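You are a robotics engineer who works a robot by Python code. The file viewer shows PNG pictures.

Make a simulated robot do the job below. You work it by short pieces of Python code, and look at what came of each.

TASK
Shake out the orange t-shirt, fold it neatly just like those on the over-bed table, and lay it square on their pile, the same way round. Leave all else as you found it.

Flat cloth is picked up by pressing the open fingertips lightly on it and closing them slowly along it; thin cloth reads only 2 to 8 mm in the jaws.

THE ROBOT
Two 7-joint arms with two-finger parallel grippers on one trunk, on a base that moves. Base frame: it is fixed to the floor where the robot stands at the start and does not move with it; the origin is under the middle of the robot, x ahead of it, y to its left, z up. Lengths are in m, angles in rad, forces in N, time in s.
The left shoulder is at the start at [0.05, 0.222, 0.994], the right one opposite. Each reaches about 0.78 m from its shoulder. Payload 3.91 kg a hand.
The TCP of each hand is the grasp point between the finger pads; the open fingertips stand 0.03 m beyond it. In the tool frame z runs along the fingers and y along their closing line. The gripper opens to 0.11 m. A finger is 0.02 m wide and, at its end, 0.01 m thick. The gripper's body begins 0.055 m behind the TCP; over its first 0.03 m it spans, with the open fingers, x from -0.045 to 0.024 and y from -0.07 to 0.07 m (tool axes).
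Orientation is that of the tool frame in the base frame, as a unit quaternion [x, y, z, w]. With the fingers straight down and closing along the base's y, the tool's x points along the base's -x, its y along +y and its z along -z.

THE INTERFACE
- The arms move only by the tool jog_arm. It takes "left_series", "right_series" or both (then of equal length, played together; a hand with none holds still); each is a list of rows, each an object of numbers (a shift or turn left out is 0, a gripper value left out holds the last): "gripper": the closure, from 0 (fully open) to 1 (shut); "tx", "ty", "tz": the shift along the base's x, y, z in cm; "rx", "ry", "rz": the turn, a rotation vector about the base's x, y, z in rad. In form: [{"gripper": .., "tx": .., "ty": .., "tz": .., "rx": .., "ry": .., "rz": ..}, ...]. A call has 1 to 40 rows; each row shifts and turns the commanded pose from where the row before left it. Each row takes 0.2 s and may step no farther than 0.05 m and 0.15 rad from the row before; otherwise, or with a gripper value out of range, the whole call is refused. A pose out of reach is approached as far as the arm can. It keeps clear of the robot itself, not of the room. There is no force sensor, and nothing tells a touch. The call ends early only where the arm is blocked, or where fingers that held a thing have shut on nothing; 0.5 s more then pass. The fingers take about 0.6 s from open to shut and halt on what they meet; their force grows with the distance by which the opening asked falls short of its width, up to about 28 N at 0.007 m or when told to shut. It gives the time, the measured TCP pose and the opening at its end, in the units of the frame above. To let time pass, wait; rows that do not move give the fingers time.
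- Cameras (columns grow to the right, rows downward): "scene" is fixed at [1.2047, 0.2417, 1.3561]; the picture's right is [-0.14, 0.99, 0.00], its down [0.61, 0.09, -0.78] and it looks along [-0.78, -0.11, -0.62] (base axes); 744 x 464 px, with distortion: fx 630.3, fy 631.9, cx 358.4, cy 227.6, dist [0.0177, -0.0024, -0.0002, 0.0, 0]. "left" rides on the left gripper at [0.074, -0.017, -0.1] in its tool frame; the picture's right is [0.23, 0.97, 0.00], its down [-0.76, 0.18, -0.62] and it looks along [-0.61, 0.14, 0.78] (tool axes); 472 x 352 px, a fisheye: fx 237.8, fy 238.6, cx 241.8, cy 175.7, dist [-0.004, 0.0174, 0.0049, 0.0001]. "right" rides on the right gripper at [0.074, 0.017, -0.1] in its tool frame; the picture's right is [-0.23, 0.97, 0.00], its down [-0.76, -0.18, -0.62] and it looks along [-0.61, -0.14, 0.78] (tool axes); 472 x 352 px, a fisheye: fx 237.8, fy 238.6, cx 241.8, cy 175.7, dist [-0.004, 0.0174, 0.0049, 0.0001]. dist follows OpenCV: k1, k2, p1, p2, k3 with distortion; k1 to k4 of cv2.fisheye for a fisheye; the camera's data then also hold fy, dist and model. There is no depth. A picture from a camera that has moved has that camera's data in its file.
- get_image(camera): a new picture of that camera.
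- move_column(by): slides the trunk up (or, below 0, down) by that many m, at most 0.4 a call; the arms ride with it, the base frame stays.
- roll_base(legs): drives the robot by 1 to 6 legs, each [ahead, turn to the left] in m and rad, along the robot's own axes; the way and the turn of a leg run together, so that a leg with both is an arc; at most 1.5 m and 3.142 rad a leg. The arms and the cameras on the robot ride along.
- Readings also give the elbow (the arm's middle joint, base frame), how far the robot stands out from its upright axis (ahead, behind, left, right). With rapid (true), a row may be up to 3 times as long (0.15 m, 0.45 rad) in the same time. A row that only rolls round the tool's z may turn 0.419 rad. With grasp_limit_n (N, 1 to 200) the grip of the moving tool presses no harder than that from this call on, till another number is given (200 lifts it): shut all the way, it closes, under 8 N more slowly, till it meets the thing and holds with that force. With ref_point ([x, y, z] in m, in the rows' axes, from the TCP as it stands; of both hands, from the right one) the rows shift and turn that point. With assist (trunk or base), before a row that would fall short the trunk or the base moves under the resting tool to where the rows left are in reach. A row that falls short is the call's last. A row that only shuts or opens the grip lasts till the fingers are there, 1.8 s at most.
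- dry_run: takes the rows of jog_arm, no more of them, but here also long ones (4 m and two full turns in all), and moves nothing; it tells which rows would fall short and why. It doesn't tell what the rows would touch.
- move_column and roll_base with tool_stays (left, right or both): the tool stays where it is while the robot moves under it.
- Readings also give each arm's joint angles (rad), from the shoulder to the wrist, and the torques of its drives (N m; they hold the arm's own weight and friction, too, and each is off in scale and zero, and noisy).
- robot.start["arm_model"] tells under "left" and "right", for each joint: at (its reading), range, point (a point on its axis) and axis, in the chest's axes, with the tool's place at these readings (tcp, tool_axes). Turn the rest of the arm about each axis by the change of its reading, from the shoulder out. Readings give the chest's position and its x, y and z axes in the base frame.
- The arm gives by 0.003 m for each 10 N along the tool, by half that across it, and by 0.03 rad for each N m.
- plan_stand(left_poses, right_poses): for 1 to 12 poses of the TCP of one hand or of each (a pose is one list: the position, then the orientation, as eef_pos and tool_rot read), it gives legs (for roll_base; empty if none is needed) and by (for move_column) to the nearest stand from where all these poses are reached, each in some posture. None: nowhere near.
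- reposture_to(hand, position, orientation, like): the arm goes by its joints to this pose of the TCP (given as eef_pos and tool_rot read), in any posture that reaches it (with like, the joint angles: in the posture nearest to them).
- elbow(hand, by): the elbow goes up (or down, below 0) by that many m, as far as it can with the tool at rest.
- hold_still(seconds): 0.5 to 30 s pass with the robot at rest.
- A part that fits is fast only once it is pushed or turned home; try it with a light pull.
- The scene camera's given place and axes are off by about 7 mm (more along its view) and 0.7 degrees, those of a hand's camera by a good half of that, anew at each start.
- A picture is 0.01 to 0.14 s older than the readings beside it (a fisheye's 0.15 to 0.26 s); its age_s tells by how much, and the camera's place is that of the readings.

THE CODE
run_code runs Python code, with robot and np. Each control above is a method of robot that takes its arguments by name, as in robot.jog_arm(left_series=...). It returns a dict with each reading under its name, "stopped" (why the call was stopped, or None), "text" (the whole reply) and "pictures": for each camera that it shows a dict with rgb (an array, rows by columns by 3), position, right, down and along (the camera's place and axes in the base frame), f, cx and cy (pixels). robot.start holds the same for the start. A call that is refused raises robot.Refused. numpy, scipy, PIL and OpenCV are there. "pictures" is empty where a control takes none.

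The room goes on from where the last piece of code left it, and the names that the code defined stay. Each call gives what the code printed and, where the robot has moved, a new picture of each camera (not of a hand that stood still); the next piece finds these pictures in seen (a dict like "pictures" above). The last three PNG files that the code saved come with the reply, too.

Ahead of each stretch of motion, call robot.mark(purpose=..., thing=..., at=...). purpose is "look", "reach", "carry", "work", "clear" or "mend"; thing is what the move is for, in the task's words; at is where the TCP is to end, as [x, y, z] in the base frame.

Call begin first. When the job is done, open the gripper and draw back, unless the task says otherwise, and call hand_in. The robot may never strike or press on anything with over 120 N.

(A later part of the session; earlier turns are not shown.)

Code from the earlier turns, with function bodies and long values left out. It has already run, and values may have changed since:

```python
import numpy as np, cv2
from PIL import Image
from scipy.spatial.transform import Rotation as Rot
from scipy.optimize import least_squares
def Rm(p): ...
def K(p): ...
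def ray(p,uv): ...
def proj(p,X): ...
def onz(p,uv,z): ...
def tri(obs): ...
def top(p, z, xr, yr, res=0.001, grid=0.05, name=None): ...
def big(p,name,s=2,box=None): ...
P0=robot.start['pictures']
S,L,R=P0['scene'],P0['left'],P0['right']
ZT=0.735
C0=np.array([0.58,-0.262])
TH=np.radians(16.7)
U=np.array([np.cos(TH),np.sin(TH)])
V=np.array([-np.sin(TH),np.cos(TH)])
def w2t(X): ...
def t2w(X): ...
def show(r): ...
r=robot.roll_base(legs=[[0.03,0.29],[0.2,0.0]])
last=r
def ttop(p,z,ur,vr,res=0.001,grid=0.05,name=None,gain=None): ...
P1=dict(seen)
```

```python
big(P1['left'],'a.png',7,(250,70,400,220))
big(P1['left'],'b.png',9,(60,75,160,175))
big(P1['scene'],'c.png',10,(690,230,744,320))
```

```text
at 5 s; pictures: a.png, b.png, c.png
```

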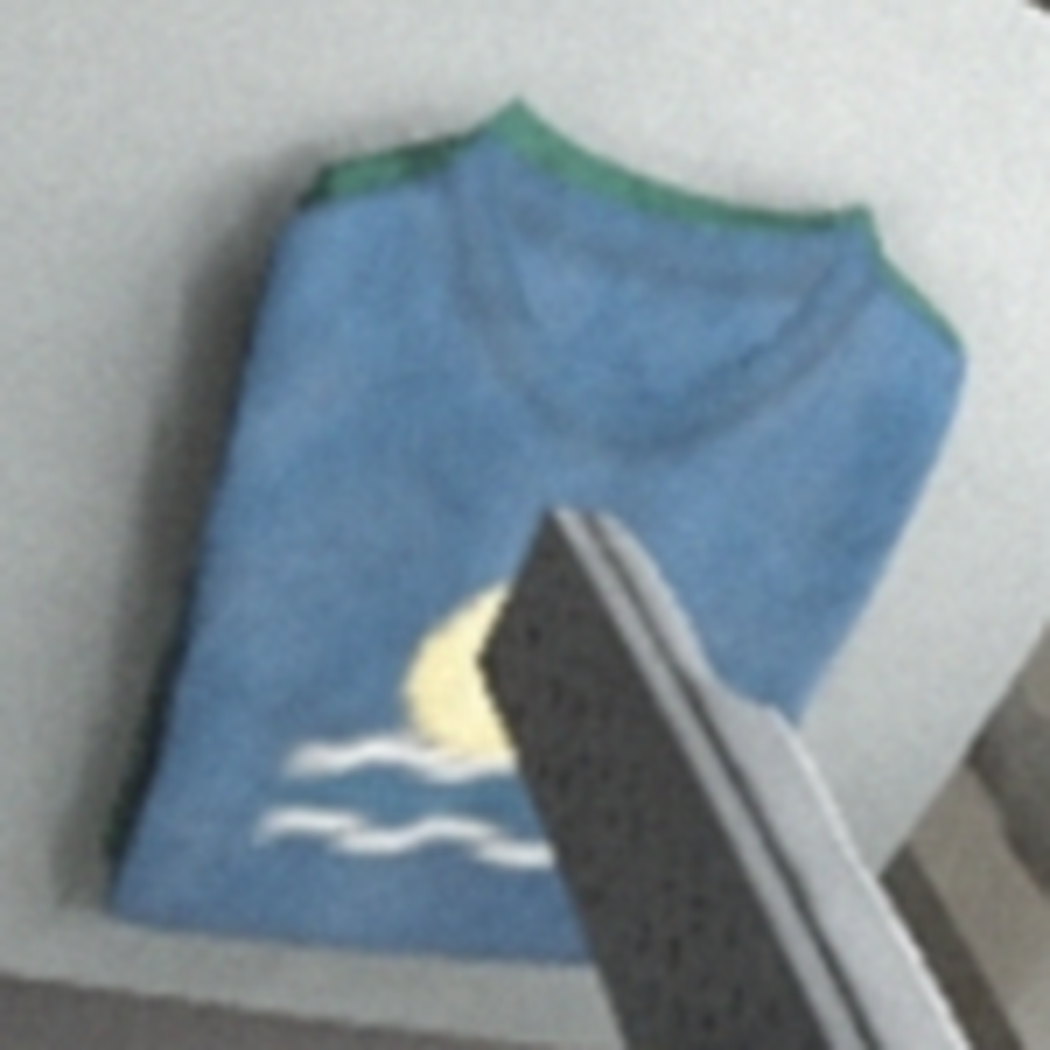

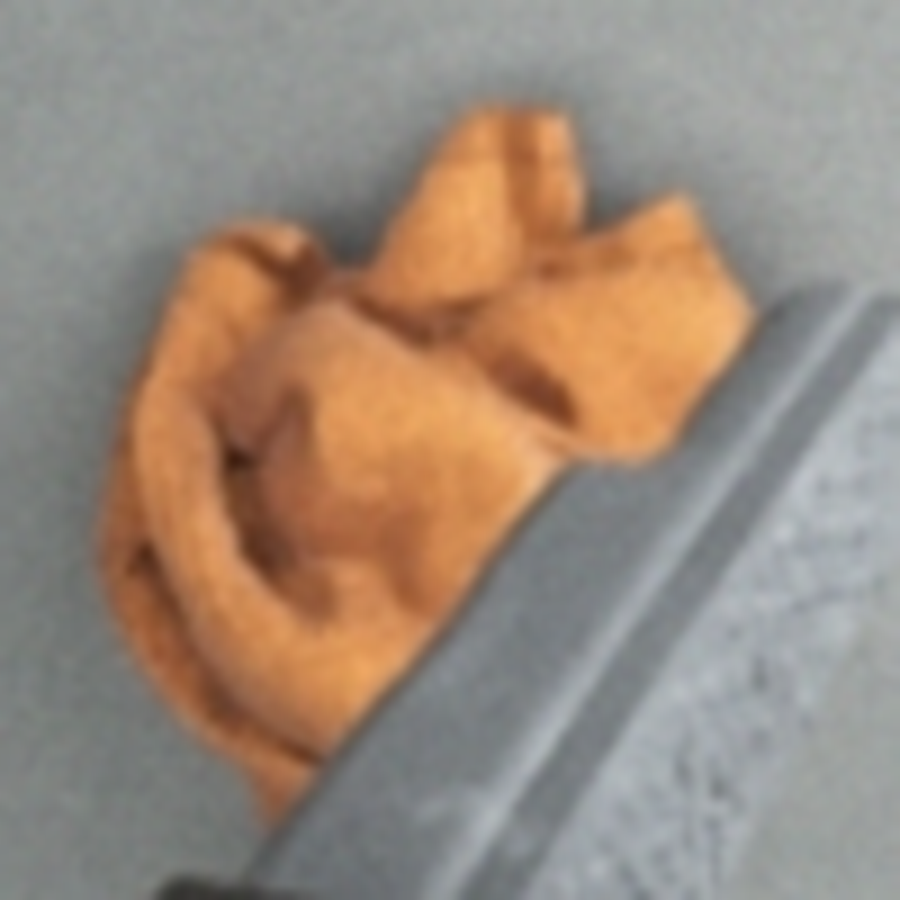

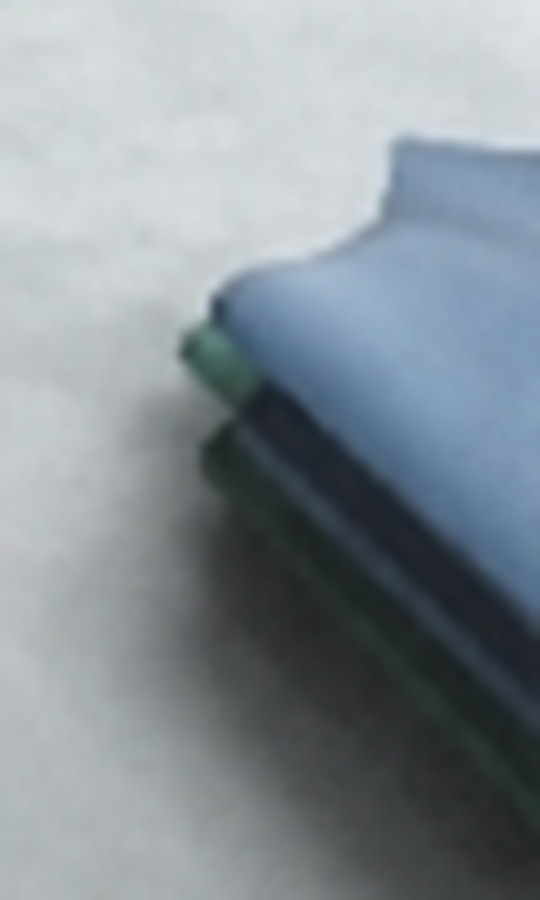

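```python
AM=robot.start['arm_model']
def fk(side,q):
    m=AM[side]; Rr=np.eye(3); t=np.zeros(3); pts=[]; axs=[]
    for i in range(7):
        a=np.array(m['axis'][i]); a=a/np.linalg.norm(a); p=np.array(m['point'][i])
        pts.append(Rr@p+t); axs.append(Rr@a)
        Ri=Rot.from_rotvec(a*(q[i]-m['at'][i])).as_matrix()
        t=Rr@(p-Ri@p)+t; Rr=Rr@Ri
    return Rr@np.array(m['tcp'])+t, Rr@np.array(m['tool_axes']).T, np.array(pts), np.array(axs)
def ik(side,p,Rt,q0,w=0.01):
    rg=np.array(AM[side]['range'])
    def f(q):
        a,b,_,_=fk(side,q)
        return np.r_[(a-p)*5,Rot.from_matrix(b@Rt.T).as_rotvec(),w*(q-q0)]
    s=least_squares(f,np.clip(q0,rg[:,0]+0.06,rg[:,1]-0.06),bounds=(rg[:,0]+0.05,rg[:,1]-0.05))
    e=f(s.x); return s.x,np.linalg.norm(e[:3])/5,np.linalg.norm(e[3:6])
RT=Rot.from_rotvec([0,0,TH])
RD=Rot.from_quat([0,1,0,0])
def ori(yaw=0,tilt=0,spin=0):
    # table frame. yaw: heading in which the fingers lean; tilt: lean from straight down; spin: roll about the fingers (0: camera on top/far side)
    return Rot.from_euler('z',yaw,degrees=True)*Rot.from_euler('y',-tilt,degrees=True)*Rot.from_euler('z',180+spin,degrees=True)*RD
def cur(side,r=None):
    r=r or last
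    return w2t(r[side+'_eef_pos']), RT.inv()*Rot.from_quat(r[side+'_tool_rot'])
def chest(r=None):
    r=r or last
    return np.array(r['chest position']), np.array(r['chest axes']).T
def ikT(side,p,o,q0=None,base=None,w=0.01):
    if base is None: c,A=chest()
    else:
        c=t2w([base[0],base[1],base[3]]); A=Rot.from_rotvec([0,0,TH+np.radians(base[2])]).as_matrix()
    if q0 is None: q0=np.array(last[side+'_joint angles'])
    q,ep,er=ik(side,A.T@(t2w(p)-c),A.T@(RT*o).as_matrix(),np.array(q0,float),w)
    el=w2t(c+A@fk(side,q)[2][3])
    return q.round(2),round(ep,4),round(er,3),el.round(3)
for s in ['left','right']:
    a,b,pts,ax=fk(s,np.zeros(7)); print(s,a.round(3),b.round(2).tolist(),ax.round(2).tolist())
    print(pts.round(3).tolist())
print(ikT('right',[0.2,0.25,1.0],ori(0,25),[1.5,0.4,-1.2,1.4,-1.3,1.2,1]))
print(ikT('left',[0.2,0.576,1.0],ori(0,25),[1.5,0.4,1.2,1.4,1.3,1.2,-1]))
print(ikT('left',[0.2,0.576,1.0],ori(0,25),[1.5,0.4,-1.2,1.4,-1.3,1.2,1]))
print(ikT('left',[0.2,0.576,1.0],ori(0,25)))
d=robot.dry_run(left_series=[{'tx':5,'ty':-10}]); print(d)
```

```text
left [ 0.05   0.222 -0.776] [[-1.0, 0.0, 0.0], [0.0, 1.0, 0.0], [-0.0, 0.0, -1.0]] [[0.0, -1.0, 0.0], [1.0, 0.0, 0.0], [-0.0, -0.0, 1.0], [-0.0, -1.0, -0.0], [-0.0, -0.0, 1.0], [-0.0, -1.0, -0.0], [-0.0, -0.0, 1.0]]
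[[0.05, 0.158, 0.0], [0.05, 0.222, 0.0], [0.05, 0.222, -0.089], [0.07, 0.222, -0.298], [0.05, 0.222, -0.39], [0.05, 0.222, -0.586], [0.05, 0.222, -0.641]]
right [ 0.05  -0.222 -0.776] [[-1.0, 0.0, -0.0], [0.0, 1.0, -0.0], [0.0, -0.0, -1.0]] [[0.0, -1.0, 0.0], [-1.0, 0.0, 0.0], [-0.0, -0.0, -1.0], [-0.0, -1.0, 0.0], [-0.0, -0.0, -1.0], [-0.0, -1.0, 0.0], [-0.0, -0.0, -1.0]]
[[0.05, -0.158, 0.0], [0.05, -0.222, 0.0], [0.05, -0.222, -0.089], [0.07, -0.222, -0.298], [0.05, -0.222, -0.39], [0.05, -0.222, -0.586], [0.05, -0.222, -0.641]]
(array([ 1.56,  0.83, -1.46,  2.09, -1.94,  1.53,  1.25]), np.float64(0.0), np.float64(0.0), array([ 0.013, -0.017,  1.144]))
(array([ 2.38, -0.35,  2.52,  1.95,  1.47,  1.07, -1.37]), np.float64(0.0808), np.float64(0.367), array([0.007, 0.542, 1.339]))
(array([ 1.55,  0.85, -1.45,  2.1 , -1.94,  1.53,  1.25]), np.float64(0.0), np.float64(0.0), array([0.014, 0.843, 1.143]))
(array([-0.81,  2.52,  0.76,  2.1 ,  1.5 , -0.92, -1.75]), np.float64(0.0), np.float64(0.0), array([-0.009,  0.797,  1.307]))
{'stopped': None, 'text': 'every row is in reach', 'every row is in reach': '', 'pictures': {}}
at 5 s; pictures: scene
```

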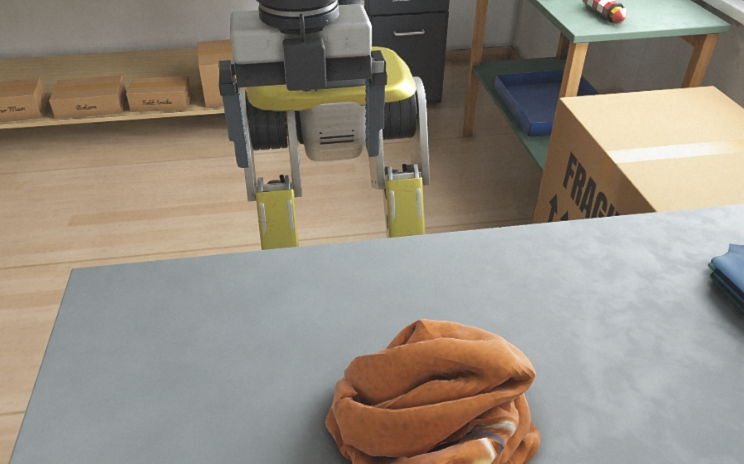

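```python
from scipy.interpolate import PchipInterpolator, CubicHermiteSpline
EU={'left':np.array([0,0,180.]),'right':np.array([0,0,180.])}
GR={'left':0.,'right':0.}
def plan(L=None,R=None,speed=0.2,wspeed=0.7,dur=None):
    # waypoints: (pos, (yaw,tilt,spin), grip); None keeps the last value
    W={}
    for s,w in (('left',L),('right',R)):
        if w is None: continue
        p,o=cur(s); rows=[np.r_[p,EU[s],GR[s]]]
        for x in w:
            n=rows[-1].copy(); x=list(x)+[None]*(3-len(x))
            if x[0] is not None: n[:3]=x[0]
            if x[1] is not None: n[3:6]=x[1]
            if x[2] is not None: n[6]=x[2]
            rows.append(n)
        W[s]=np.array(rows)
    n=max(len(w) for w in W.values())
    for s in W:
        while len(W[s])<n: W[s]=np.vstack([W[s],W[s][-1]])
    if dur is None:
        dur=[]
        for i in range(n-1):
            d=0.2
            for s,w in W.items():
                k=np.linspace(0,1,9)[:,None]; e=w[i,3:6]*(1-k)+w[i+1,3:6]*k
                ang=sum((ori(*e[j+1])*ori(*e[j]).inv()).magnitude() for j in range(8))
                d=max(d,np.linalg.norm(w[i+1,:3]-w[i,:3])/speed,ang/wspeed,abs(w[i+1,6]-w[i,6])*0.6)
            dur.append(d)
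    dur=np.array(dur,float); N=int(np.ceil(dur.sum()/0.2-1e-6)); t=np.r_[0,np.cumsum(dur)]*N*0.2/dur.sum()
    out={}; tr={}
    for s,w in W.items():
        dv=PchipInterpolator(t,w).derivative()(t); dv[0]*=0.4; dv[-1]*=0.3
        X=CubicHermiteSpline(t,w,dv)(np.arange(1,N+1)*0.2)
        p0,o0=cur(s); err=(o0*ori(*w[0,3:6]).inv()).as_rotvec()
        pp,oo=t2w(p0),RT*o0; rows=[]
        for i,x in enumerate(X):
            p=t2w(x[:3]); o=RT*Rot.from_rotvec(err*max(0,1-(i+1)/min(N,5)))*ori(*x[3:6])
            d=(p-pp)*100; rv=(o*oo.inv()).as_rotvec()
            rows.append(dict(tx=float(d[0]),ty=float(d[1]),tz=float(d[2]),rx=float(rv[0]),ry=float(rv[1]),rz=float(rv[2]),gripper=float(np.clip(x[6],0,1))))
            pp,oo=p,o
        out[s+'_series']=rows; tr[s]=X
    return out,tr
def need_rapid(out):
    a=max(np.linalg.norm([r['tx'],r['ty'],r['tz']]) for rows in out.values() for r in rows)
    b=max(np.linalg.norm([r['rx'],r['ry'],r['rz']]) for rows in out.values() for r in rows)
    return a,b
def go(L=None,R=None,speed=0.2,wspeed=0.6,dur=None,dry=False,force=False,**kw):
    global last
    out,tr=plan(L,R,speed,wspeed,dur); a,b=need_rapid(out); N=len(next(iter(out.values())))
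    d=robot.dry_run(**{k:v[:40] for k,v in out.items()})
    ok='every row is in reach' in d['text']
    if dry or not ok: print('rows',N,'max step',round(a,1),round(b,2),d['text'])
    if dry or (not ok and not force): return False
    if a>4.99 or b>0.149: kw['rapid']=True
    for i in range(0,N,40):
        last=robot.jog_arm(**{k:v[i:i+40] for k,v in out.items()},**kw)
        for s in tr:
            j=min(i+40,N)-1; EU[s]=tr[s][j,3:6].copy(); GR[s]=float(np.clip(tr[s][j,6],0,1))
        if last['stopped']: break
    st(); return not last['stopped']
def st():
    r=last
    print('t',r['time'],'stopped',r['stopped'],'| L',cur('left')[0].round(4),r['left_width'],'| R',cur('right')[0].round(4),r['right_width'],'| chest',w2t(r['chest position']).round(3),'hd',round(np.degrees(r['robot x, y, heading'][2]-TH),1))
    print('  qL',r['left_joint angles'],'qR',r['right_joint angles'],'oerr',[round(np.degrees((cur(s)[1]*ori(*EU[s]).inv()).magnitude()),1) for s in ('left','right')])
def mark(p,t,at): robot.mark(purpose=p,thing=t,at=[round(float(x),3) for x in t2w(at)])
print((ori(0,0,180)*RD.inv()).magnitude())
# which way does the right wrist roll
q=np.array(last['right_joint angles'])
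for sp in [180,225,270,315,360]:
    q,ep,er,el=ikT('right',[0.2,0.42,0.95],ori(0,0,sp),q); print(sp,q,ep,er)
q=np.array(last['right_joint angles'])
for sp in [180,135,90,45,0]:
    q,ep,er,el=ikT('right',[0.2,0.42,0.95],ori(0,0,sp),q); print(sp,q,ep,er)
go(R=[([0.19,0.46,0.89],(0,15,0))],wspeed=1.2,dry=True)
```

```text
2.4492935982947064e-16
180 [ 1.64  0.19 -1.68  1.46 -1.49  1.48 -1.88] 0.0 0.0
225 [ 1.63  0.19 -1.67  1.46 -1.5   1.49 -2.66] 0.0 0.0
270 [ 1.85  0.18 -1.93  1.75 -1.57  1.21 -2.95] 0.0302 0.3
315 [ 2.36 -0.13 -2.52  2.04 -2.03  0.34 -2.95] 0.0489 0.517
360 [ 2.71 -0.35 -2.52  2.04 -2.81 -0.22 -2.75] 0.1102 0.355
180 [ 1.64  0.19 -1.68  1.46 -1.49  1.48 -1.88] 0.0 0.0
135 [ 1.66  0.18 -1.7   1.46 -1.47  1.47 -1.1 ] 0.0 0.0
90 [ 1.68  0.18 -1.73  1.46 -1.45  1.45 -0.31] 0.0 0.0
45 [ 1.7   0.18 -1.76  1.46 -1.42  1.42  0.47] 0.0 0.0
0 [ 1.73  0.17 -1.8   1.46 -1.39  1.39  1.25] 0.0 0.0
rows 14 max step 2.0 0.3 every row is in reach
at 5 s; pictures: scene
```

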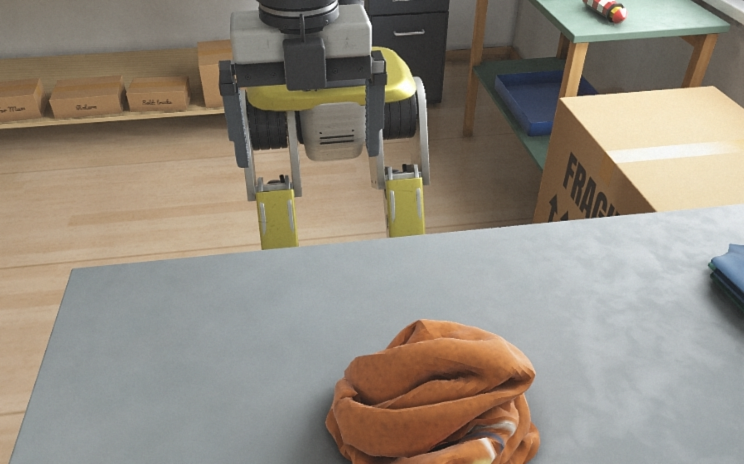

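```python
X,e=tri([(P1['right'],(316.7,79.2)),(P1['left'],(93.3,117.8)),(P1['scene'],(420,320))]); print('peak',w2t(X),e)
X,e=tri([(P1['right'],(320.8,37)),(P1['left'],(122.5,87.5))]); print('A',w2t(X),e)
X,e=tri([(P1['right'],(341,46)),(P1['left'],(136,97))]); print('B',w2t(X),e)
mark('reach','hem of the orange t-shirt',[0.225,0.465,0.77])
go(R=[([0.2,0.46,0.89],(0,15,0),0.2)],wspeed=1.2)
big(robot.get_image(camera='right')['pictures']['right'],'a.png',2.5)
```

```text
peak [0.26313167 0.44225972 0.82992791] [array([2.3, 0.1]), array([ 0.1, -0.1]), array([-3. ,  0.7])]
A [0.2157122  0.47857653 0.7444452 ] [array([0.5, 1. ]), array([-0.1, -0.8])]
B [0.23638076 0.51505444 0.74324966] [array([0.6, 1.2]), array([-0.1, -1. ])]
t 8.7 stopped None | L [0.0868 0.7428 1.1627] 0.11 | R [0.2001 0.4601 0.8902] 0.0879 | chest [-0.25   0.412  1.144] hd -0.4
  qL [-0.099, 2.14, 0.489, 1.915, 2.227, -1.677, 0.553] qR [1.597, 0.075, -1.833, 1.534, -1.805, 1.286, 1.518] oerr [np.float64(0.2), np.float64(0.2)]
at 9 s; pictures: scene, right, a.png
```

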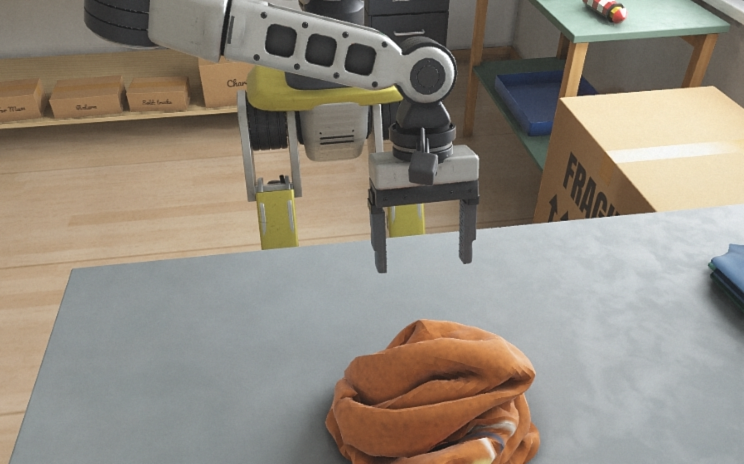

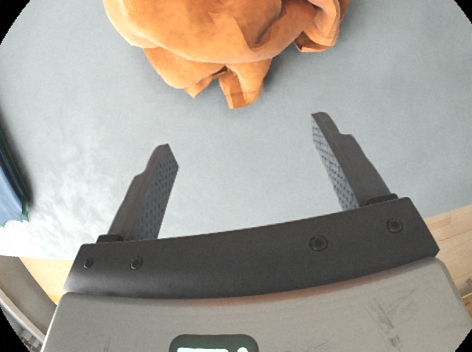

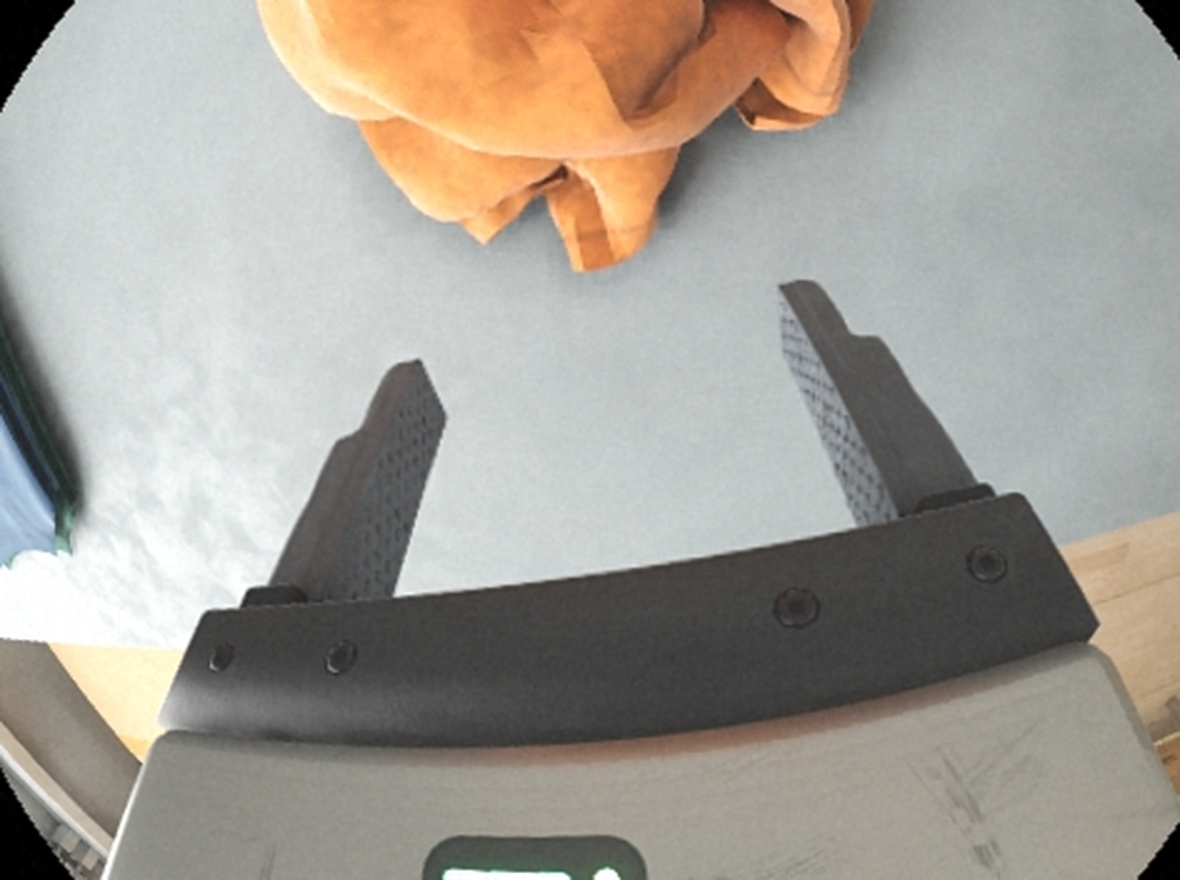

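```python
P2=dict(seen)
X,e=tri([(P1['right'],(320.8,37)),(P1['left'],(122.5,87.5)),(P2['right'],(231.2,108.4))]); print('A',w2t(X),e)
X,e=tri([(P1['right'],(341,46)),(P1['left'],(136,97)),(P2['right'],(193.6,97.6))]); print('B',w2t(X),e)
def tips(side,r=None):
    r=r or last
    p=np.array(r[side+'_eef_pos']); o=Rot.from_quat(r[side+'_tool_rot']); w=r[side+'_width']/2
    return p+o.apply([[0.01,w,0.03],[-0.01,w,0.03],[0.01,-w,0.03],[-0.01,-w,0.03]])
def overlay(p,X,name,s=4,box=None):
    im=Image.fromarray(p['rgb']); box=box or (0,0,im.width,im.height)
    im=np.array(im.crop(box).resize((int((box[2]-box[0])*s),int((box[3]-box[1])*s)),Image.LANCZOS))
    for u in proj(p,X):
        c=(int(round((u[0]+0.5-box[0])*s)),int(round((u[1]+0.5-box[1])*s))); cv2.circle(im,c,3,(255,0,0),-1)
    Image.fromarray(im).save(name)
overlay(P2['right'],tips('right'),'a.png',5,(130,70,360,200))
overlay(P2['scene'],tips('right'),'b.png',8,(355,220,490,290))
overlay(P1['left'],tips('left'),'c.png',5,(120,80,370,200))
```

```text
A [0.21571304 0.47841134 0.74432972] [array([0.4, 1. ]), array([-0.2, -0.9]), array([-0.3,  0. ])]
B [0.23672189 0.51562895 0.74346381] [array([0.9, 1.3]), array([ 0.1, -0.8]), array([1.1, 0.4])]
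at 9 s; pictures: a.png, b.png, c.png
```

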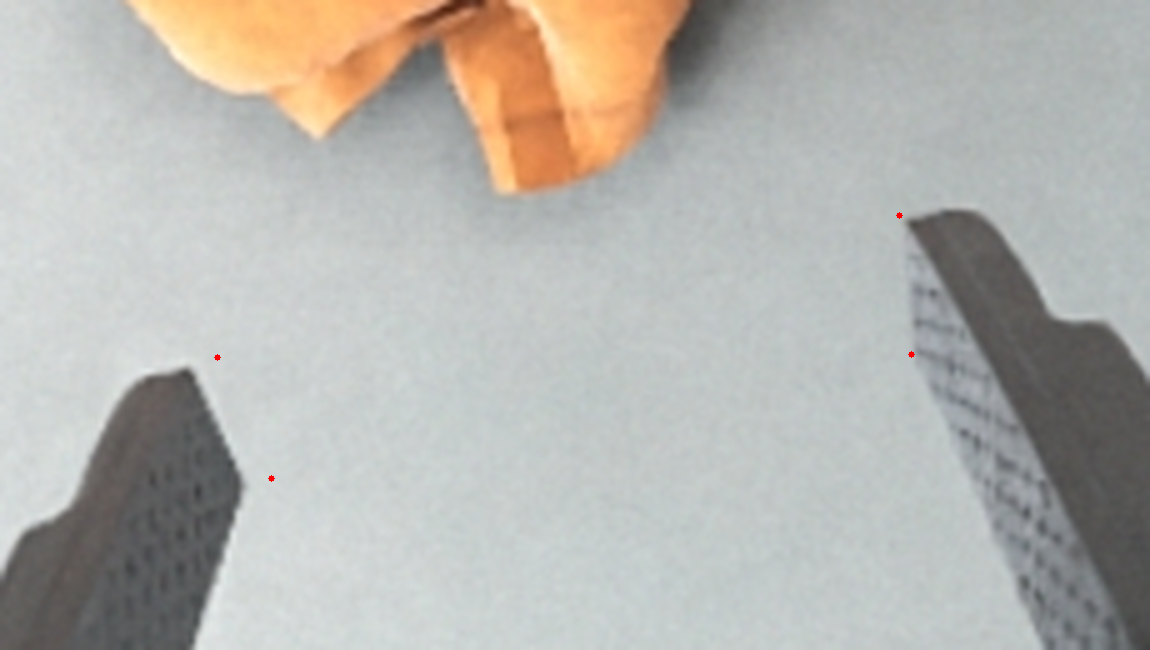

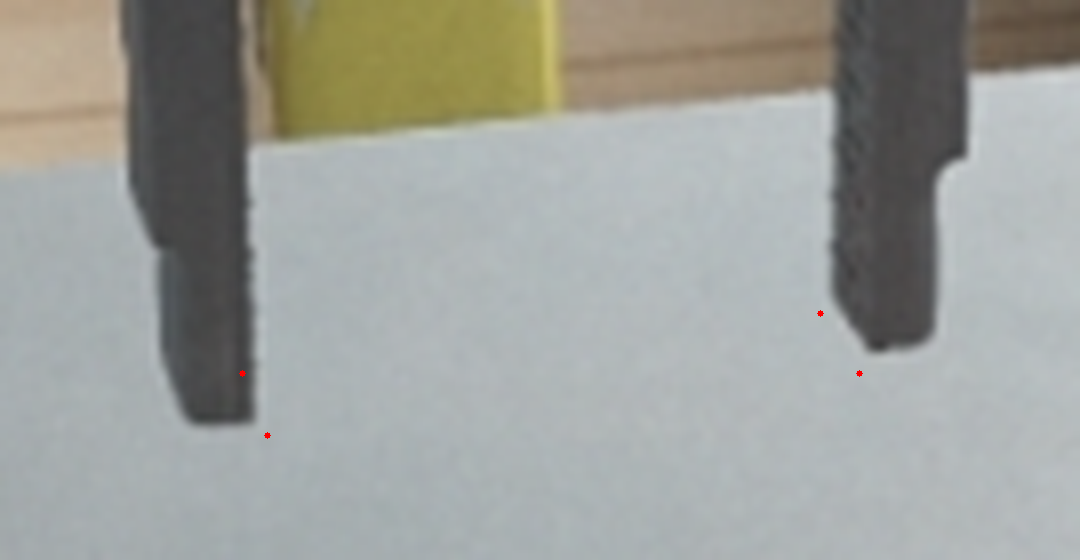

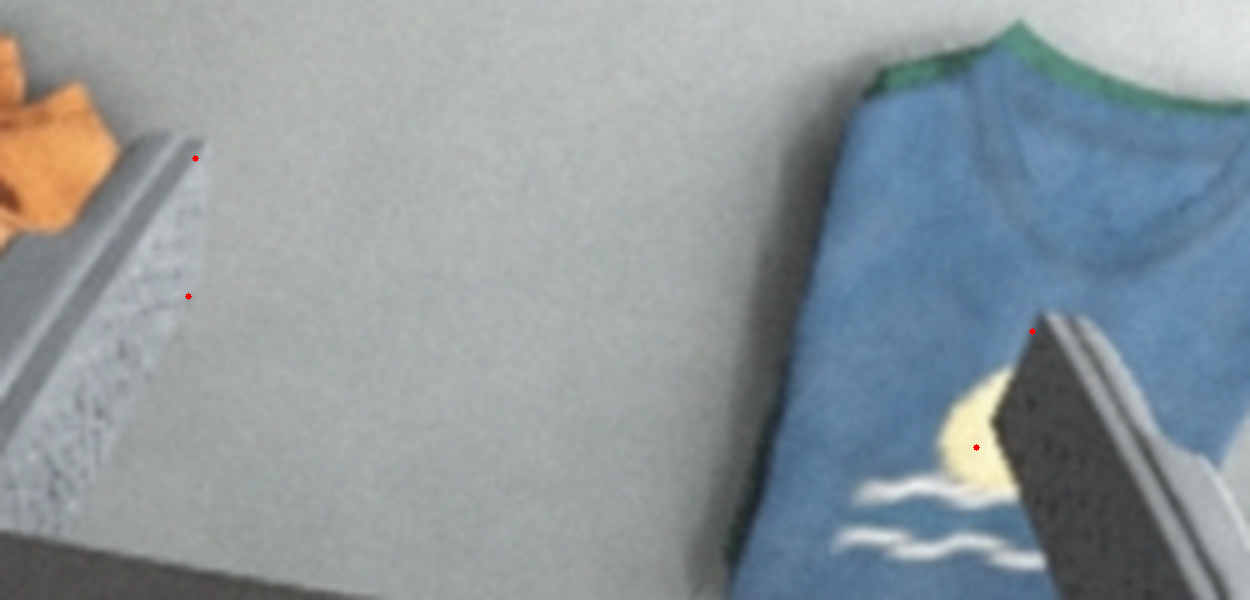

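```python
from scipy.ndimage import map_coordinates, gaussian_filter
def edgepts(p,A,B,n=30,rng=6):
    # find subpixel edge near projected 3D segment (table frame)
    s=np.linspace(0,1,n)[:,None]; X=t2w(np.array(A)*(1-s)+np.array(B)*s); X2=t2w(np.array(A)*(1-s-1e-3)+np.array(B)*(s+1e-3))
    u=proj(p,X); d=proj(p,X2)-u; d/=np.linalg.norm(d,axis=1,keepdims=True)+1e-12; nn=np.c_[-d[:,1],d[:,0]]
    im=p['rgb'].astype(float); ch=gaussian_filter((im[...,0]-im[...,2])/(im.sum(2)+30),0.7)
    o=[]; t=np.arange(-rng,rng+.01,0.25)
    for a,b,dd in zip(u,nn,d):
        if not(8<a[0]<im.shape[1]-8 and 8<a[1]<im.shape[0]-8): continue
        pr=np.mean([map_coordinates(ch,[a[1]+t*b[1]+k*dd[1],a[0]+t*b[0]+k*dd[0]],order=1) for k in(-2,-1,0,1,2)],0)
        g=np.abs(np.gradient(pr)); i=g.argmax()
        if g[i]>0.004 and 1<i<len(t)-2: o.append(a+t[i]*b)
    return np.array(o).reshape(-1,2)
EO=[]
for p,cam,kind,A,B in [(P1['scene'],'scene','near',[0,0.0,ZT],[0,0.22,ZT]),(P1['scene'],'scene','near',[0,0.55,ZT],[0,1.03,ZT]),(P1['scene'],'scene','right',[0.02,0,ZT],[0.3,0,ZT]),
  (P1['right'],'right','right',[0.02,-0.01,ZT],[0.2,-0.01,ZT]),(P1['right'],'right','near',[0,0.0,ZT],[0,0.04,ZT]),
  (P2['right'],'right','near',[0,0.0,ZT],[0,0.14,ZT]),(P2['right'],'right','near',[0,0.96,ZT],[0,1.25,ZT]),
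  (P1['left'],'left','near',[0.01,0.55,ZT],[0.01,1.27,ZT])]:
    e=edgepts(p,A,B); EO.append((p,cam,kind,e)); t=w2t(onz(p,e,ZT)) if len(e) else np.zeros((0,3))
    print(cam,kind,len(e),t[::4,:2].round(3).tolist())
```

```text
scene near 30 [[-0.001, -0.0], [-0.001, 0.03], [-0.001, 0.06], [-0.001, 0.091], [-0.001, 0.121], [-0.001, 0.152], [-0.001, 0.182], [-0.001, 0.212]]
scene near 30 [[-0.003, 0.551], [-0.004, 0.617], [-0.004, 0.684], [-0.004, 0.75], [-0.005, 0.817], [-0.004, 0.883], [-0.002, 0.948], [-0.003, 1.015]]
scene right 0 []
right right 29 [[0.02, -0.01], [0.045, -0.01], [0.07, -0.011], [0.094, -0.011], [0.119, -0.011], [0.144, -0.011], [0.169, -0.011], [0.194, -0.012]]
right near 14 [[-0.006, -0.002], [-0.007, 0.003], [-0.007, 0.009], [-0.007, 0.015]]
right near 6 [[-0.001, 0.115], [-0.002, 0.134]]
right near 23 [[0.01, 0.95], [0.009, 0.99], [0.009, 1.029], [0.01, 1.068], [0.011, 1.105], [0.011, 1.144]]
left near 14 [[0.008, 0.674], [0.008, 0.773], [0.009, 0.972], [0.009, 1.071]]
at 9 s; pictures: none, as the robot has not moved
```

```python
def corr(p,c):
    q=dict(p); M=Rm(p); q['position']=np.array(p['position'])+c[:3]@M
    M2=Rot.from_rotvec(c[3:]).as_matrix()@M; q['right'],q['down'],q['along']=M2; return q
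def px(x,y,s,box): return (x/s+box[0]-0.5,y/s+box[1]-0.5)
PO=[] # known points
tr_=tips('right'); tl_=tips('left')
def match(p,cam,X,uvs):
    pr=proj(p,X)
    for uv in uvs:
        i=np.linalg.norm(pr-uv,axis=1).argmin(); PO.append((p,cam,X[i],np.array(uv)))
def tips2(side,r,ex):
    p=np.array(r[side+'_eef_pos']); o=Rot.from_quat(r[side+'_tool_rot']); w=r[side+'_width']/2+ex
    return p+o.apply([[0.01,w,0.03],[-0.01,w,0.03],[0.01,-w,0.03],[-0.01,-w,0.03]])
match(P2['right'],'right',tips2('right',last,0.0017),[px(190,367,5,(130,70)),px(244,487,5,(130,70)),px(906,220,5,(130,70)),px(913,355,5,(130,70))])
match(P2['scene'],'scene',tips2('right',last,0.0017),[px(255,423,8,(355,220)),px(870,352,8,(355,220)),px(832,295,8,(355,220))])
match(P1['left'],'left',tips2('left',last,0.0005),[px(210,141,5,(120,80)),px(205,277,5,(120,80)),px(1042,313,5,(120,80)),px(992,422,5,(120,80))])
EO2=[e for e in EO if len(e[3])]
EO2.append((P1['scene'],'scene','right',np.array([(72,269),(10,463.)])))
EO2.append((P1['left'],'left','right',proj(P1['left'],t2w([[0.55,-0.012,ZT],[0.69,-0.012,ZT]]))))
EO2.append((P1['left'],'left','far',proj(P1['left'],t2w([[0.703,0.0,ZT],[0.703,0.13,ZT]]))))
EO2.append((P1['right'],'right','far',proj(P1['right'],t2w([[0.704,0.8,ZT],[0.704,1.0,ZT]]))))
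EO2.append((P0['left'],'left','near',edgepts(P0['left'],[0.003,0.05,ZT],[0.003,1.15,ZT],rng=3)))
EO2.append((P0['right'],'right','near',edgepts(P0['right'],[-0.003,0.1,ZT],[-0.003,0.55,ZT],rng=3)))
FO=[[(P1['right'],'right',(320.3,36.5)),(P1['left'],'left',(122,87)),(P2['right'],'right',(229,108))],[(P1['right'],'right',(340.5,45.5)),(P1['left'],'left',(135.5,96.5)),(P2['right'],'right',(193.4,97))]]
def res(x):
    C={'scene':x[0:6],'left':x[6:12],'right':x[12:18]}; z,u0,v0,a,u1=x[18:23]; o=[]
    for k,(sp,sr) in {'scene':(0.005,0.008),'left':(0.003,0.005),'right':(0.003,0.005)}.items(): o+=list(C[k][:3]/sp)+list(C[k][3:]/sr)
    for p,cam,X,uv in PO: o+=list((proj(corr(p,C[cam]),X)[0]-uv)/1.2)
    for p,cam,kind,e in EO2:
        if not len(e): continue
        t=w2t(onz(corr(p,C[cam]),e,z)); d={'near':t[:,0]-u0+a*t[:,1],'far':t[:,0]-u1+a*t[:,1],'right':t[:,1]-v0-a*t[:,0]}[kind]
        o+=list(d/0.002/np.sqrt(max(len(e)/2,1)))
    for f in FO:
        X,e=tri([(corr(p,C[c]),uv) for p,c,uv in f]); o+=list(np.ravel([proj(corr(p,C[c]),X)[0]-uv for p,c,uv in f])/1.0)
    return np.array(o)
x0=np.r_[np.zeros(18),ZT,0,0,0,0.7]
s=least_squares(res,x0,loss='soft_l1',x_scale=0.003,diff_step=None); x=s.x
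print(x[:18].reshape(3,6).round(4),x[18:].round(4),s.cost)
cov=np.linalg.inv(s.jac.T@s.jac); print(np.sqrt(np.diag(cov))[18:].round(4))
CC={'scene':x[0:6],'left':x[6:12],'right':x[12:18]}
for f in FO: print(w2t(tri([(corr(p,CC[c]),uv) for p,c,uv in f])[0]))
```

```text
[[-0.0004 -0.0007  0.0046  0.0039 -0.002  -0.0095]
 [-0.0022  0.0033 -0.002  -0.0028 -0.0008 -0.0062]
 [ 0.0019 -0.0017  0.0018  0.0056  0.0008 -0.003 ]] [ 0.7331 -0.0052 -0.007  -0.0136  0.6996] 9.931994733307747
[0.0015 0.0015 0.0021 0.0031 0.0028]
[0.21547562 0.47754761 0.74687167]
[0.23647558 0.51357137 0.74519645]
at 9 s; pictures: none, as the robot has not moved
```

```python
def pic(cam): return corr(robot.get_image(camera=cam)['pictures'][cam],CC[cam])
def sn(cam): return corr(seen[cam],CC[cam])
go(R=[([0.216,0.458,0.81],(0,15,0),0.42),([0.225,0.458,0.7635],None,0.42)],dur=[0.7,0.7])
print(last['right_joint torques'])
big(pic('right'),'a.png',2)
go(R=[(None,None,1.0),(None,None,1.0)],dur=[0.8,0.4])
print(last['right_joint torques'])
```

```text
t 10.6 stopped None | L [0.0853 0.7423 1.163 ] 0.11 | R [0.2241 0.4575 0.7717] 0.065 | chest [-0.252  0.412  1.142] hd -0.4
  qL [-0.099, 2.142, 0.49, 1.909, 2.229, -1.681, 0.552] qR [1.379, -0.016, -1.974, 1.243, -1.92, 1.08, 1.435] oerr [np.float64(0.3), np.float64(0.1)]
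[6.17, -0.88, 1.21, -0.26, -0.08, -0.54, -0.19]
t 13.2 stopped None | L [0.0855 0.7426 1.1633] 0.11 | R [0.2253 0.4587 0.7717] 0.0048 | chest [-0.252  0.412  1.142] hd -0.4
  qL [-0.099, 2.143, 0.49, 1.909, 2.231, -1.681, 0.55] qR [1.379, -0.019, -1.974, 1.237, -1.922, 1.08, 1.438] oerr [np.float64(0.3), np.float64(0.3)]
[5.53, -0.76, 0.56, -0.11, 0.15, -0.18, -0.09]
at 13 s; pictures: scene, right, a.png
```

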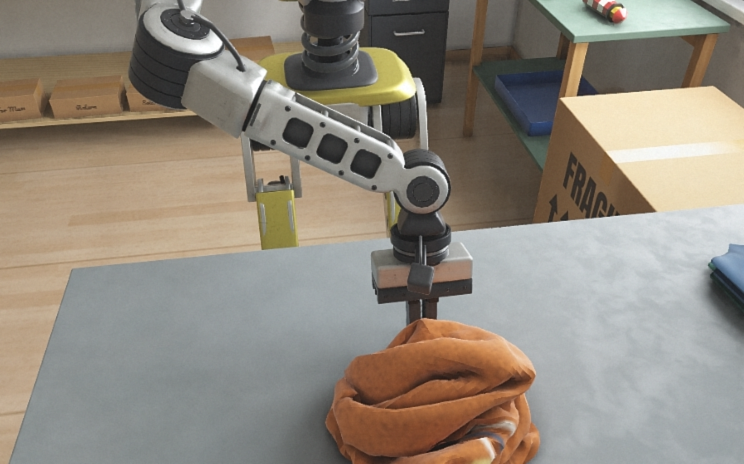

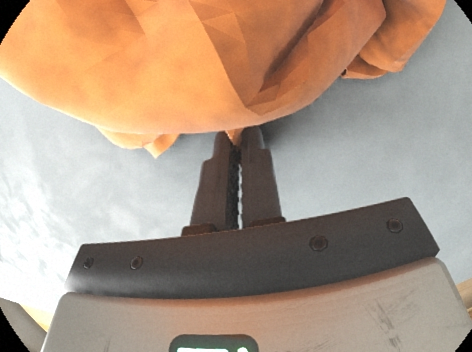

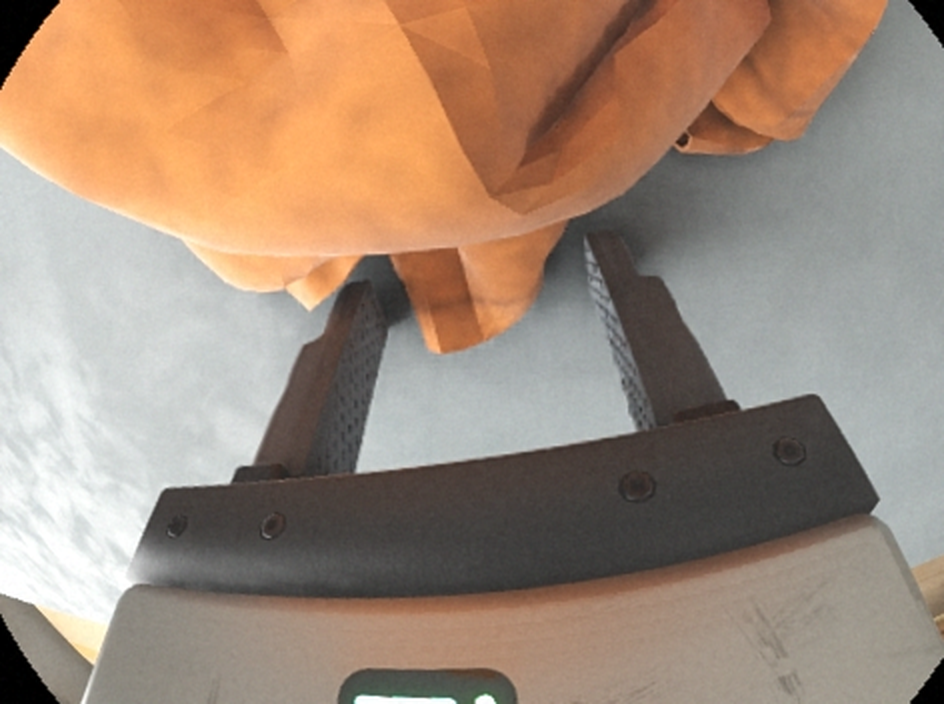

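```python
ZT=0.740
mark('carry','orange t-shirt',[0.2,0.36,1.6])
go(R=[([0.18,0.45,0.86],(0,25,0)),([0.2,0.41,1.2],(10,60,0)),([0.2,0.36,1.6],(25,95,0))],speed=0.22)
```

```text
t 17.7 stopped None | L [0.0869 0.7427 1.1627] 0.11 | R [0.2006 0.3588 1.5923] 0.0048 | chest [-0.25   0.412  1.144] hd -0.4
  qL [-0.101, 2.14, 0.489, 1.915, 2.227, -1.677, 0.553] qR [2.494, 0.41, -1.295, 1.25, -1.854, 1.021, 0.721] oerr [np.float64(0.3), np.float64(0.7)]
at 18 s; pictures: scene, right
```

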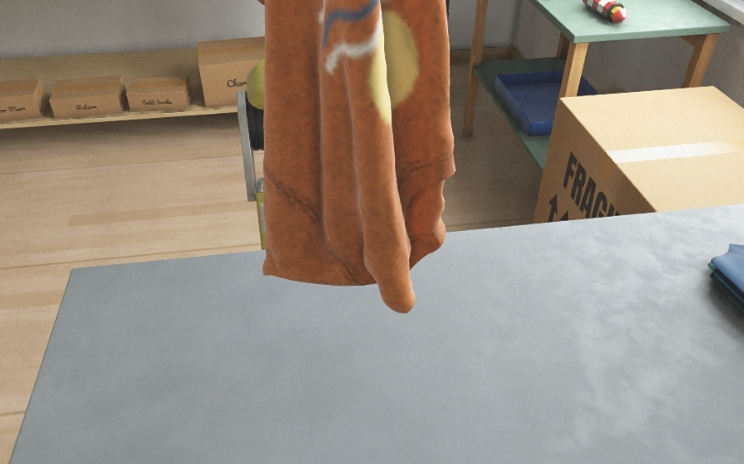

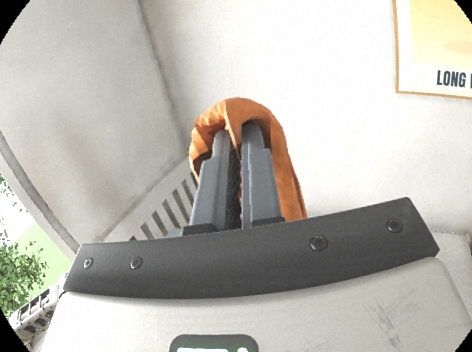

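```python
P3={c:pic(c) for c in ['scene','left']}
big(P3['scene'],'a.png',3.5,(220,0,500,330))
big(P3['left'],'b.png',2.5)
for uv in [(400,313),(265,274),(360,285),(445,240),(455,172),(350,0)]:
    d=ray(P3['scene'],[uv])[0]; c=w2t(P3['scene']['position']); d2=w2t(P3['scene']['position']+d)-c
    print(uv,[(c+d2*(u-c[0])/d2[0]).round(3).tolist() for u in (0.15,0.25,0.35)])
```

```text
(400, 313) [[0.15, 0.45, 0.721], [0.25, 0.425, 0.829], [0.35, 0.4, 0.936]]
(265, 274) [[0.15, 0.275, 0.82], [0.25, 0.28, 0.911], [0.35, 0.285, 1.001]]
(360, 285) [[0.15, 0.395, 0.783], [0.25, 0.379, 0.88], [0.35, 0.364, 0.977]]
(445, 240) [[0.15, 0.504, 0.844], [0.25, 0.47, 0.931], [0.35, 0.436, 1.017]]
(455, 172) [[0.15, 0.507, 0.946], [0.25, 0.473, 1.015], [0.35, 0.438, 1.085]]
(350, 0) [[0.15, 0.387, 1.151], [0.25, 0.373, 1.186], [0.35, 0.359, 1.22]]
at 21 s; pictures: a.png, b.png
```

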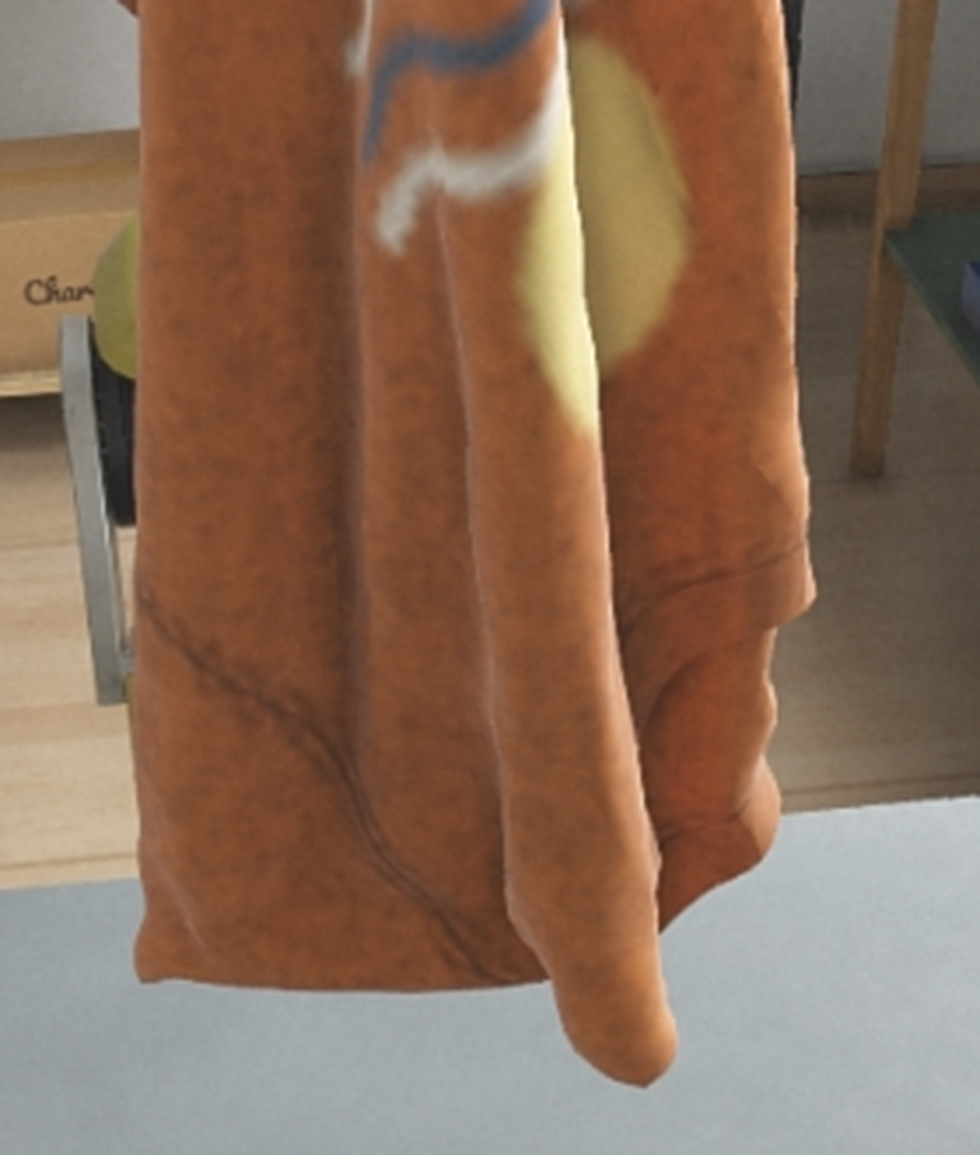

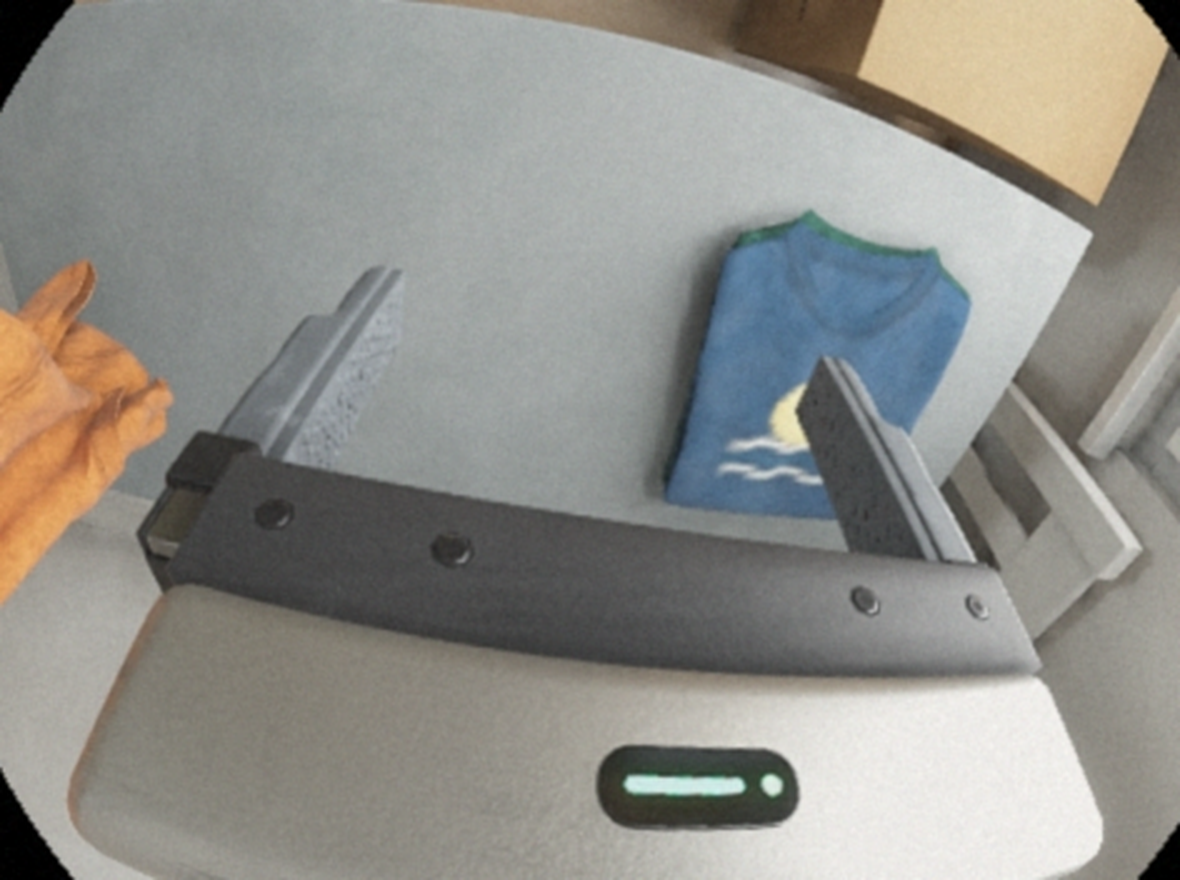

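```python
for a in [(34.4,104.8),(65,152),(68,160),(55,146),(30,128)]:
    for b in [(404,310),(259,280),(442,238),(452,172),(360,281)]:
        X,e=tri([(P3['left'],a),(P3['scene'],b)])
        if np.abs(e).max()<7: print(a,b,w2t(X).round(3),e)
for q0 in ([0.5,0.6,-0.6,2.0,-1.3,1.2,0.5],[0.5,0.8,-0.3,2.0,-1.8,1.2,1.0],[0.8,0.8,-1.0,2.0,1.3,-1.2,-1.5]):
  for p,e in (([0.14,0.62,0.97],(-65,90,0)),([0.2,0.46,0.88],(-65,90,0)),([0.2,0.5,1.55],(-25,90,0))):
    print(p,ikT('left',p,ori(*e),q0))
```

```text
(65, 152) (404, 310) [0.314 0.407 0.907] [array([2.6, 1.1]), array([-5.9, -3.2])]
(65, 152) (442, 238) [0.272 0.452 0.958] [array([3. , 1.3]), array([-5.8, -3.1])]
(65, 152) (452, 172) [0.234 0.48  1.001] [array([-2.5, -1. ]), array([4. , 2.1])]
(68, 160) (404, 310) [0.327 0.41  0.915] [array([-0., -0.]), array([-0., -0.])]
(68, 160) (442, 238) [0.284 0.454 0.963] [array([0.4, 0.2]), array([-0.8, -0.4])]
(55, 146) (452, 172) [0.226 0.473 1.003] [array([2.9, 1.1]), array([-4.5, -2.6])]
(55, 146) (360, 281) [0.29  0.378 0.919] [array([-2.6, -0.9]), array([5.3, 3.2])]
[0.14, 0.62, 0.97] (array([-0.11,  0.39,  0.32,  2.  , -1.26,  1.27, -1.14]), np.float64(0.0), np.float64(0.0), array([-0.209,  0.754,  0.871]))
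[0.2, 0.46, 0.88] (array([ 0.08,  0.29, -0.27,  1.71, -1.39,  0.84, -1.39]), np.float64(0.0), np.float64(0.0), array([-0.157,  0.714,  0.86 ]))
[0.2, 0.5, 1.55] (array([ 2.11,  0.37, -0.7 ,  1.43, -2.17,  1.42,  0.56]), np.float64(0.0), np.float64(0.0), array([0.036, 0.728, 1.302]))
[0.14, 0.62, 0.97] (array([ 0.71,  1.45, -1.28,  2.  , -2.81, -0.67,  0.77]), np.float64(0.0001), np.float64(0.001), array([-0.157,  0.927,  1.105]))
[0.2, 0.46, 0.88] (array([ 0.7 ,  0.82, -1.32,  1.71, -2.81, -0.38,  0.56]), np.float64(0.0), np.float64(0.0), array([-0.055,  0.838,  0.981]))
[0.2, 0.5, 1.55] (array([ 2.07,  0.32, -0.61,  1.43, -2.24,  1.47,  0.53]), np.float64(0.0), np.float64(0.0), array([0.044, 0.716, 1.296]))
[0.14, 0.62, 0.97] (array([ 0.59,  1.44, -1.15,  2.  ,  0.3 ,  0.67, -2.35]), np.float64(0.0), np.float64(0.0), array([-0.159,  0.927,  1.101]))
[0.2, 0.46, 0.88] (array([ 0.67,  0.82, -1.28,  1.71,  0.26,  0.37, -2.52]), np.float64(0.0), np.float64(0.0), array([-0.059,  0.837,  0.977]))
[0.2, 0.5, 1.55] (array([ 2.2 ,  0.45, -0.88,  1.43,  1.09, -1.31, -2.51]), np.float64(0.0), np.float64(0.0), array([0.015, 0.75 , 1.317]))
at 21 s; pictures: none, as the robot has not moved
```

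```python
def repo(side,p,e,like,grip=None):
    global last
    q,ep,er,el=ikT(side,p,ori(*e),like); print('ik',q,ep,er,el)
    last=robot.reposture_to(hand=side,position=t2w(p).tolist(),orientation=(RT*ori(*e)).as_quat().tolist(),like=q.tolist())
    EU[side]=np.array(e,float); st()
print(ikT('left',[0.16,0.67,1.22],ori(-52,112,0),[0.9,0.8,-0.6,2.2,-1.8,1.4,0.2]))
mark('reach','hem corner of the orange t-shirt',[0.16,0.67,1.22])
repo('left',[0.16,0.67,1.22],(-52,112,0),[0.9,0.8,-0.6,2.2,-1.8,1.4,0.2])
big(pic('left'),'a.png',2.5)
```

```text
(array([-0.38,  1.34,  0.53,  2.18, -2.81, -0.41,  1.27]), np.float64(0.0002), np.float64(0.001), array([-0.204,  0.926,  1.084]))
ik [-0.38  1.34  0.53  2.18 -2.81 -0.41  1.27] 0.0002 0.001 [-0.204  0.926  1.084]
Traceback (most recent call last):
  File "code18", line 9, in <module>
    repo('left',[0.16,0.67,1.22],(-52,112,0),[0.9,0.8,-0.6,2.2,-1.8,1.4,0.2])
    ~~~~^^^^^^^^^^^^^^^^^^^^^^^^^^^^^^^^^^^^^^^^^^^^^^^^^^^^^^^^^^^^^^^^^^^^^
  File "code18", line 5, in repo
    last=robot.reposture_to(hand=side,position=t2w(p).tolist(),orientation=(RT*ori(*e)).as_quat().tolist(),like=q.tolist())
Refused: it found no way there; nothing moved
at 22 s; pictures: scene
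```

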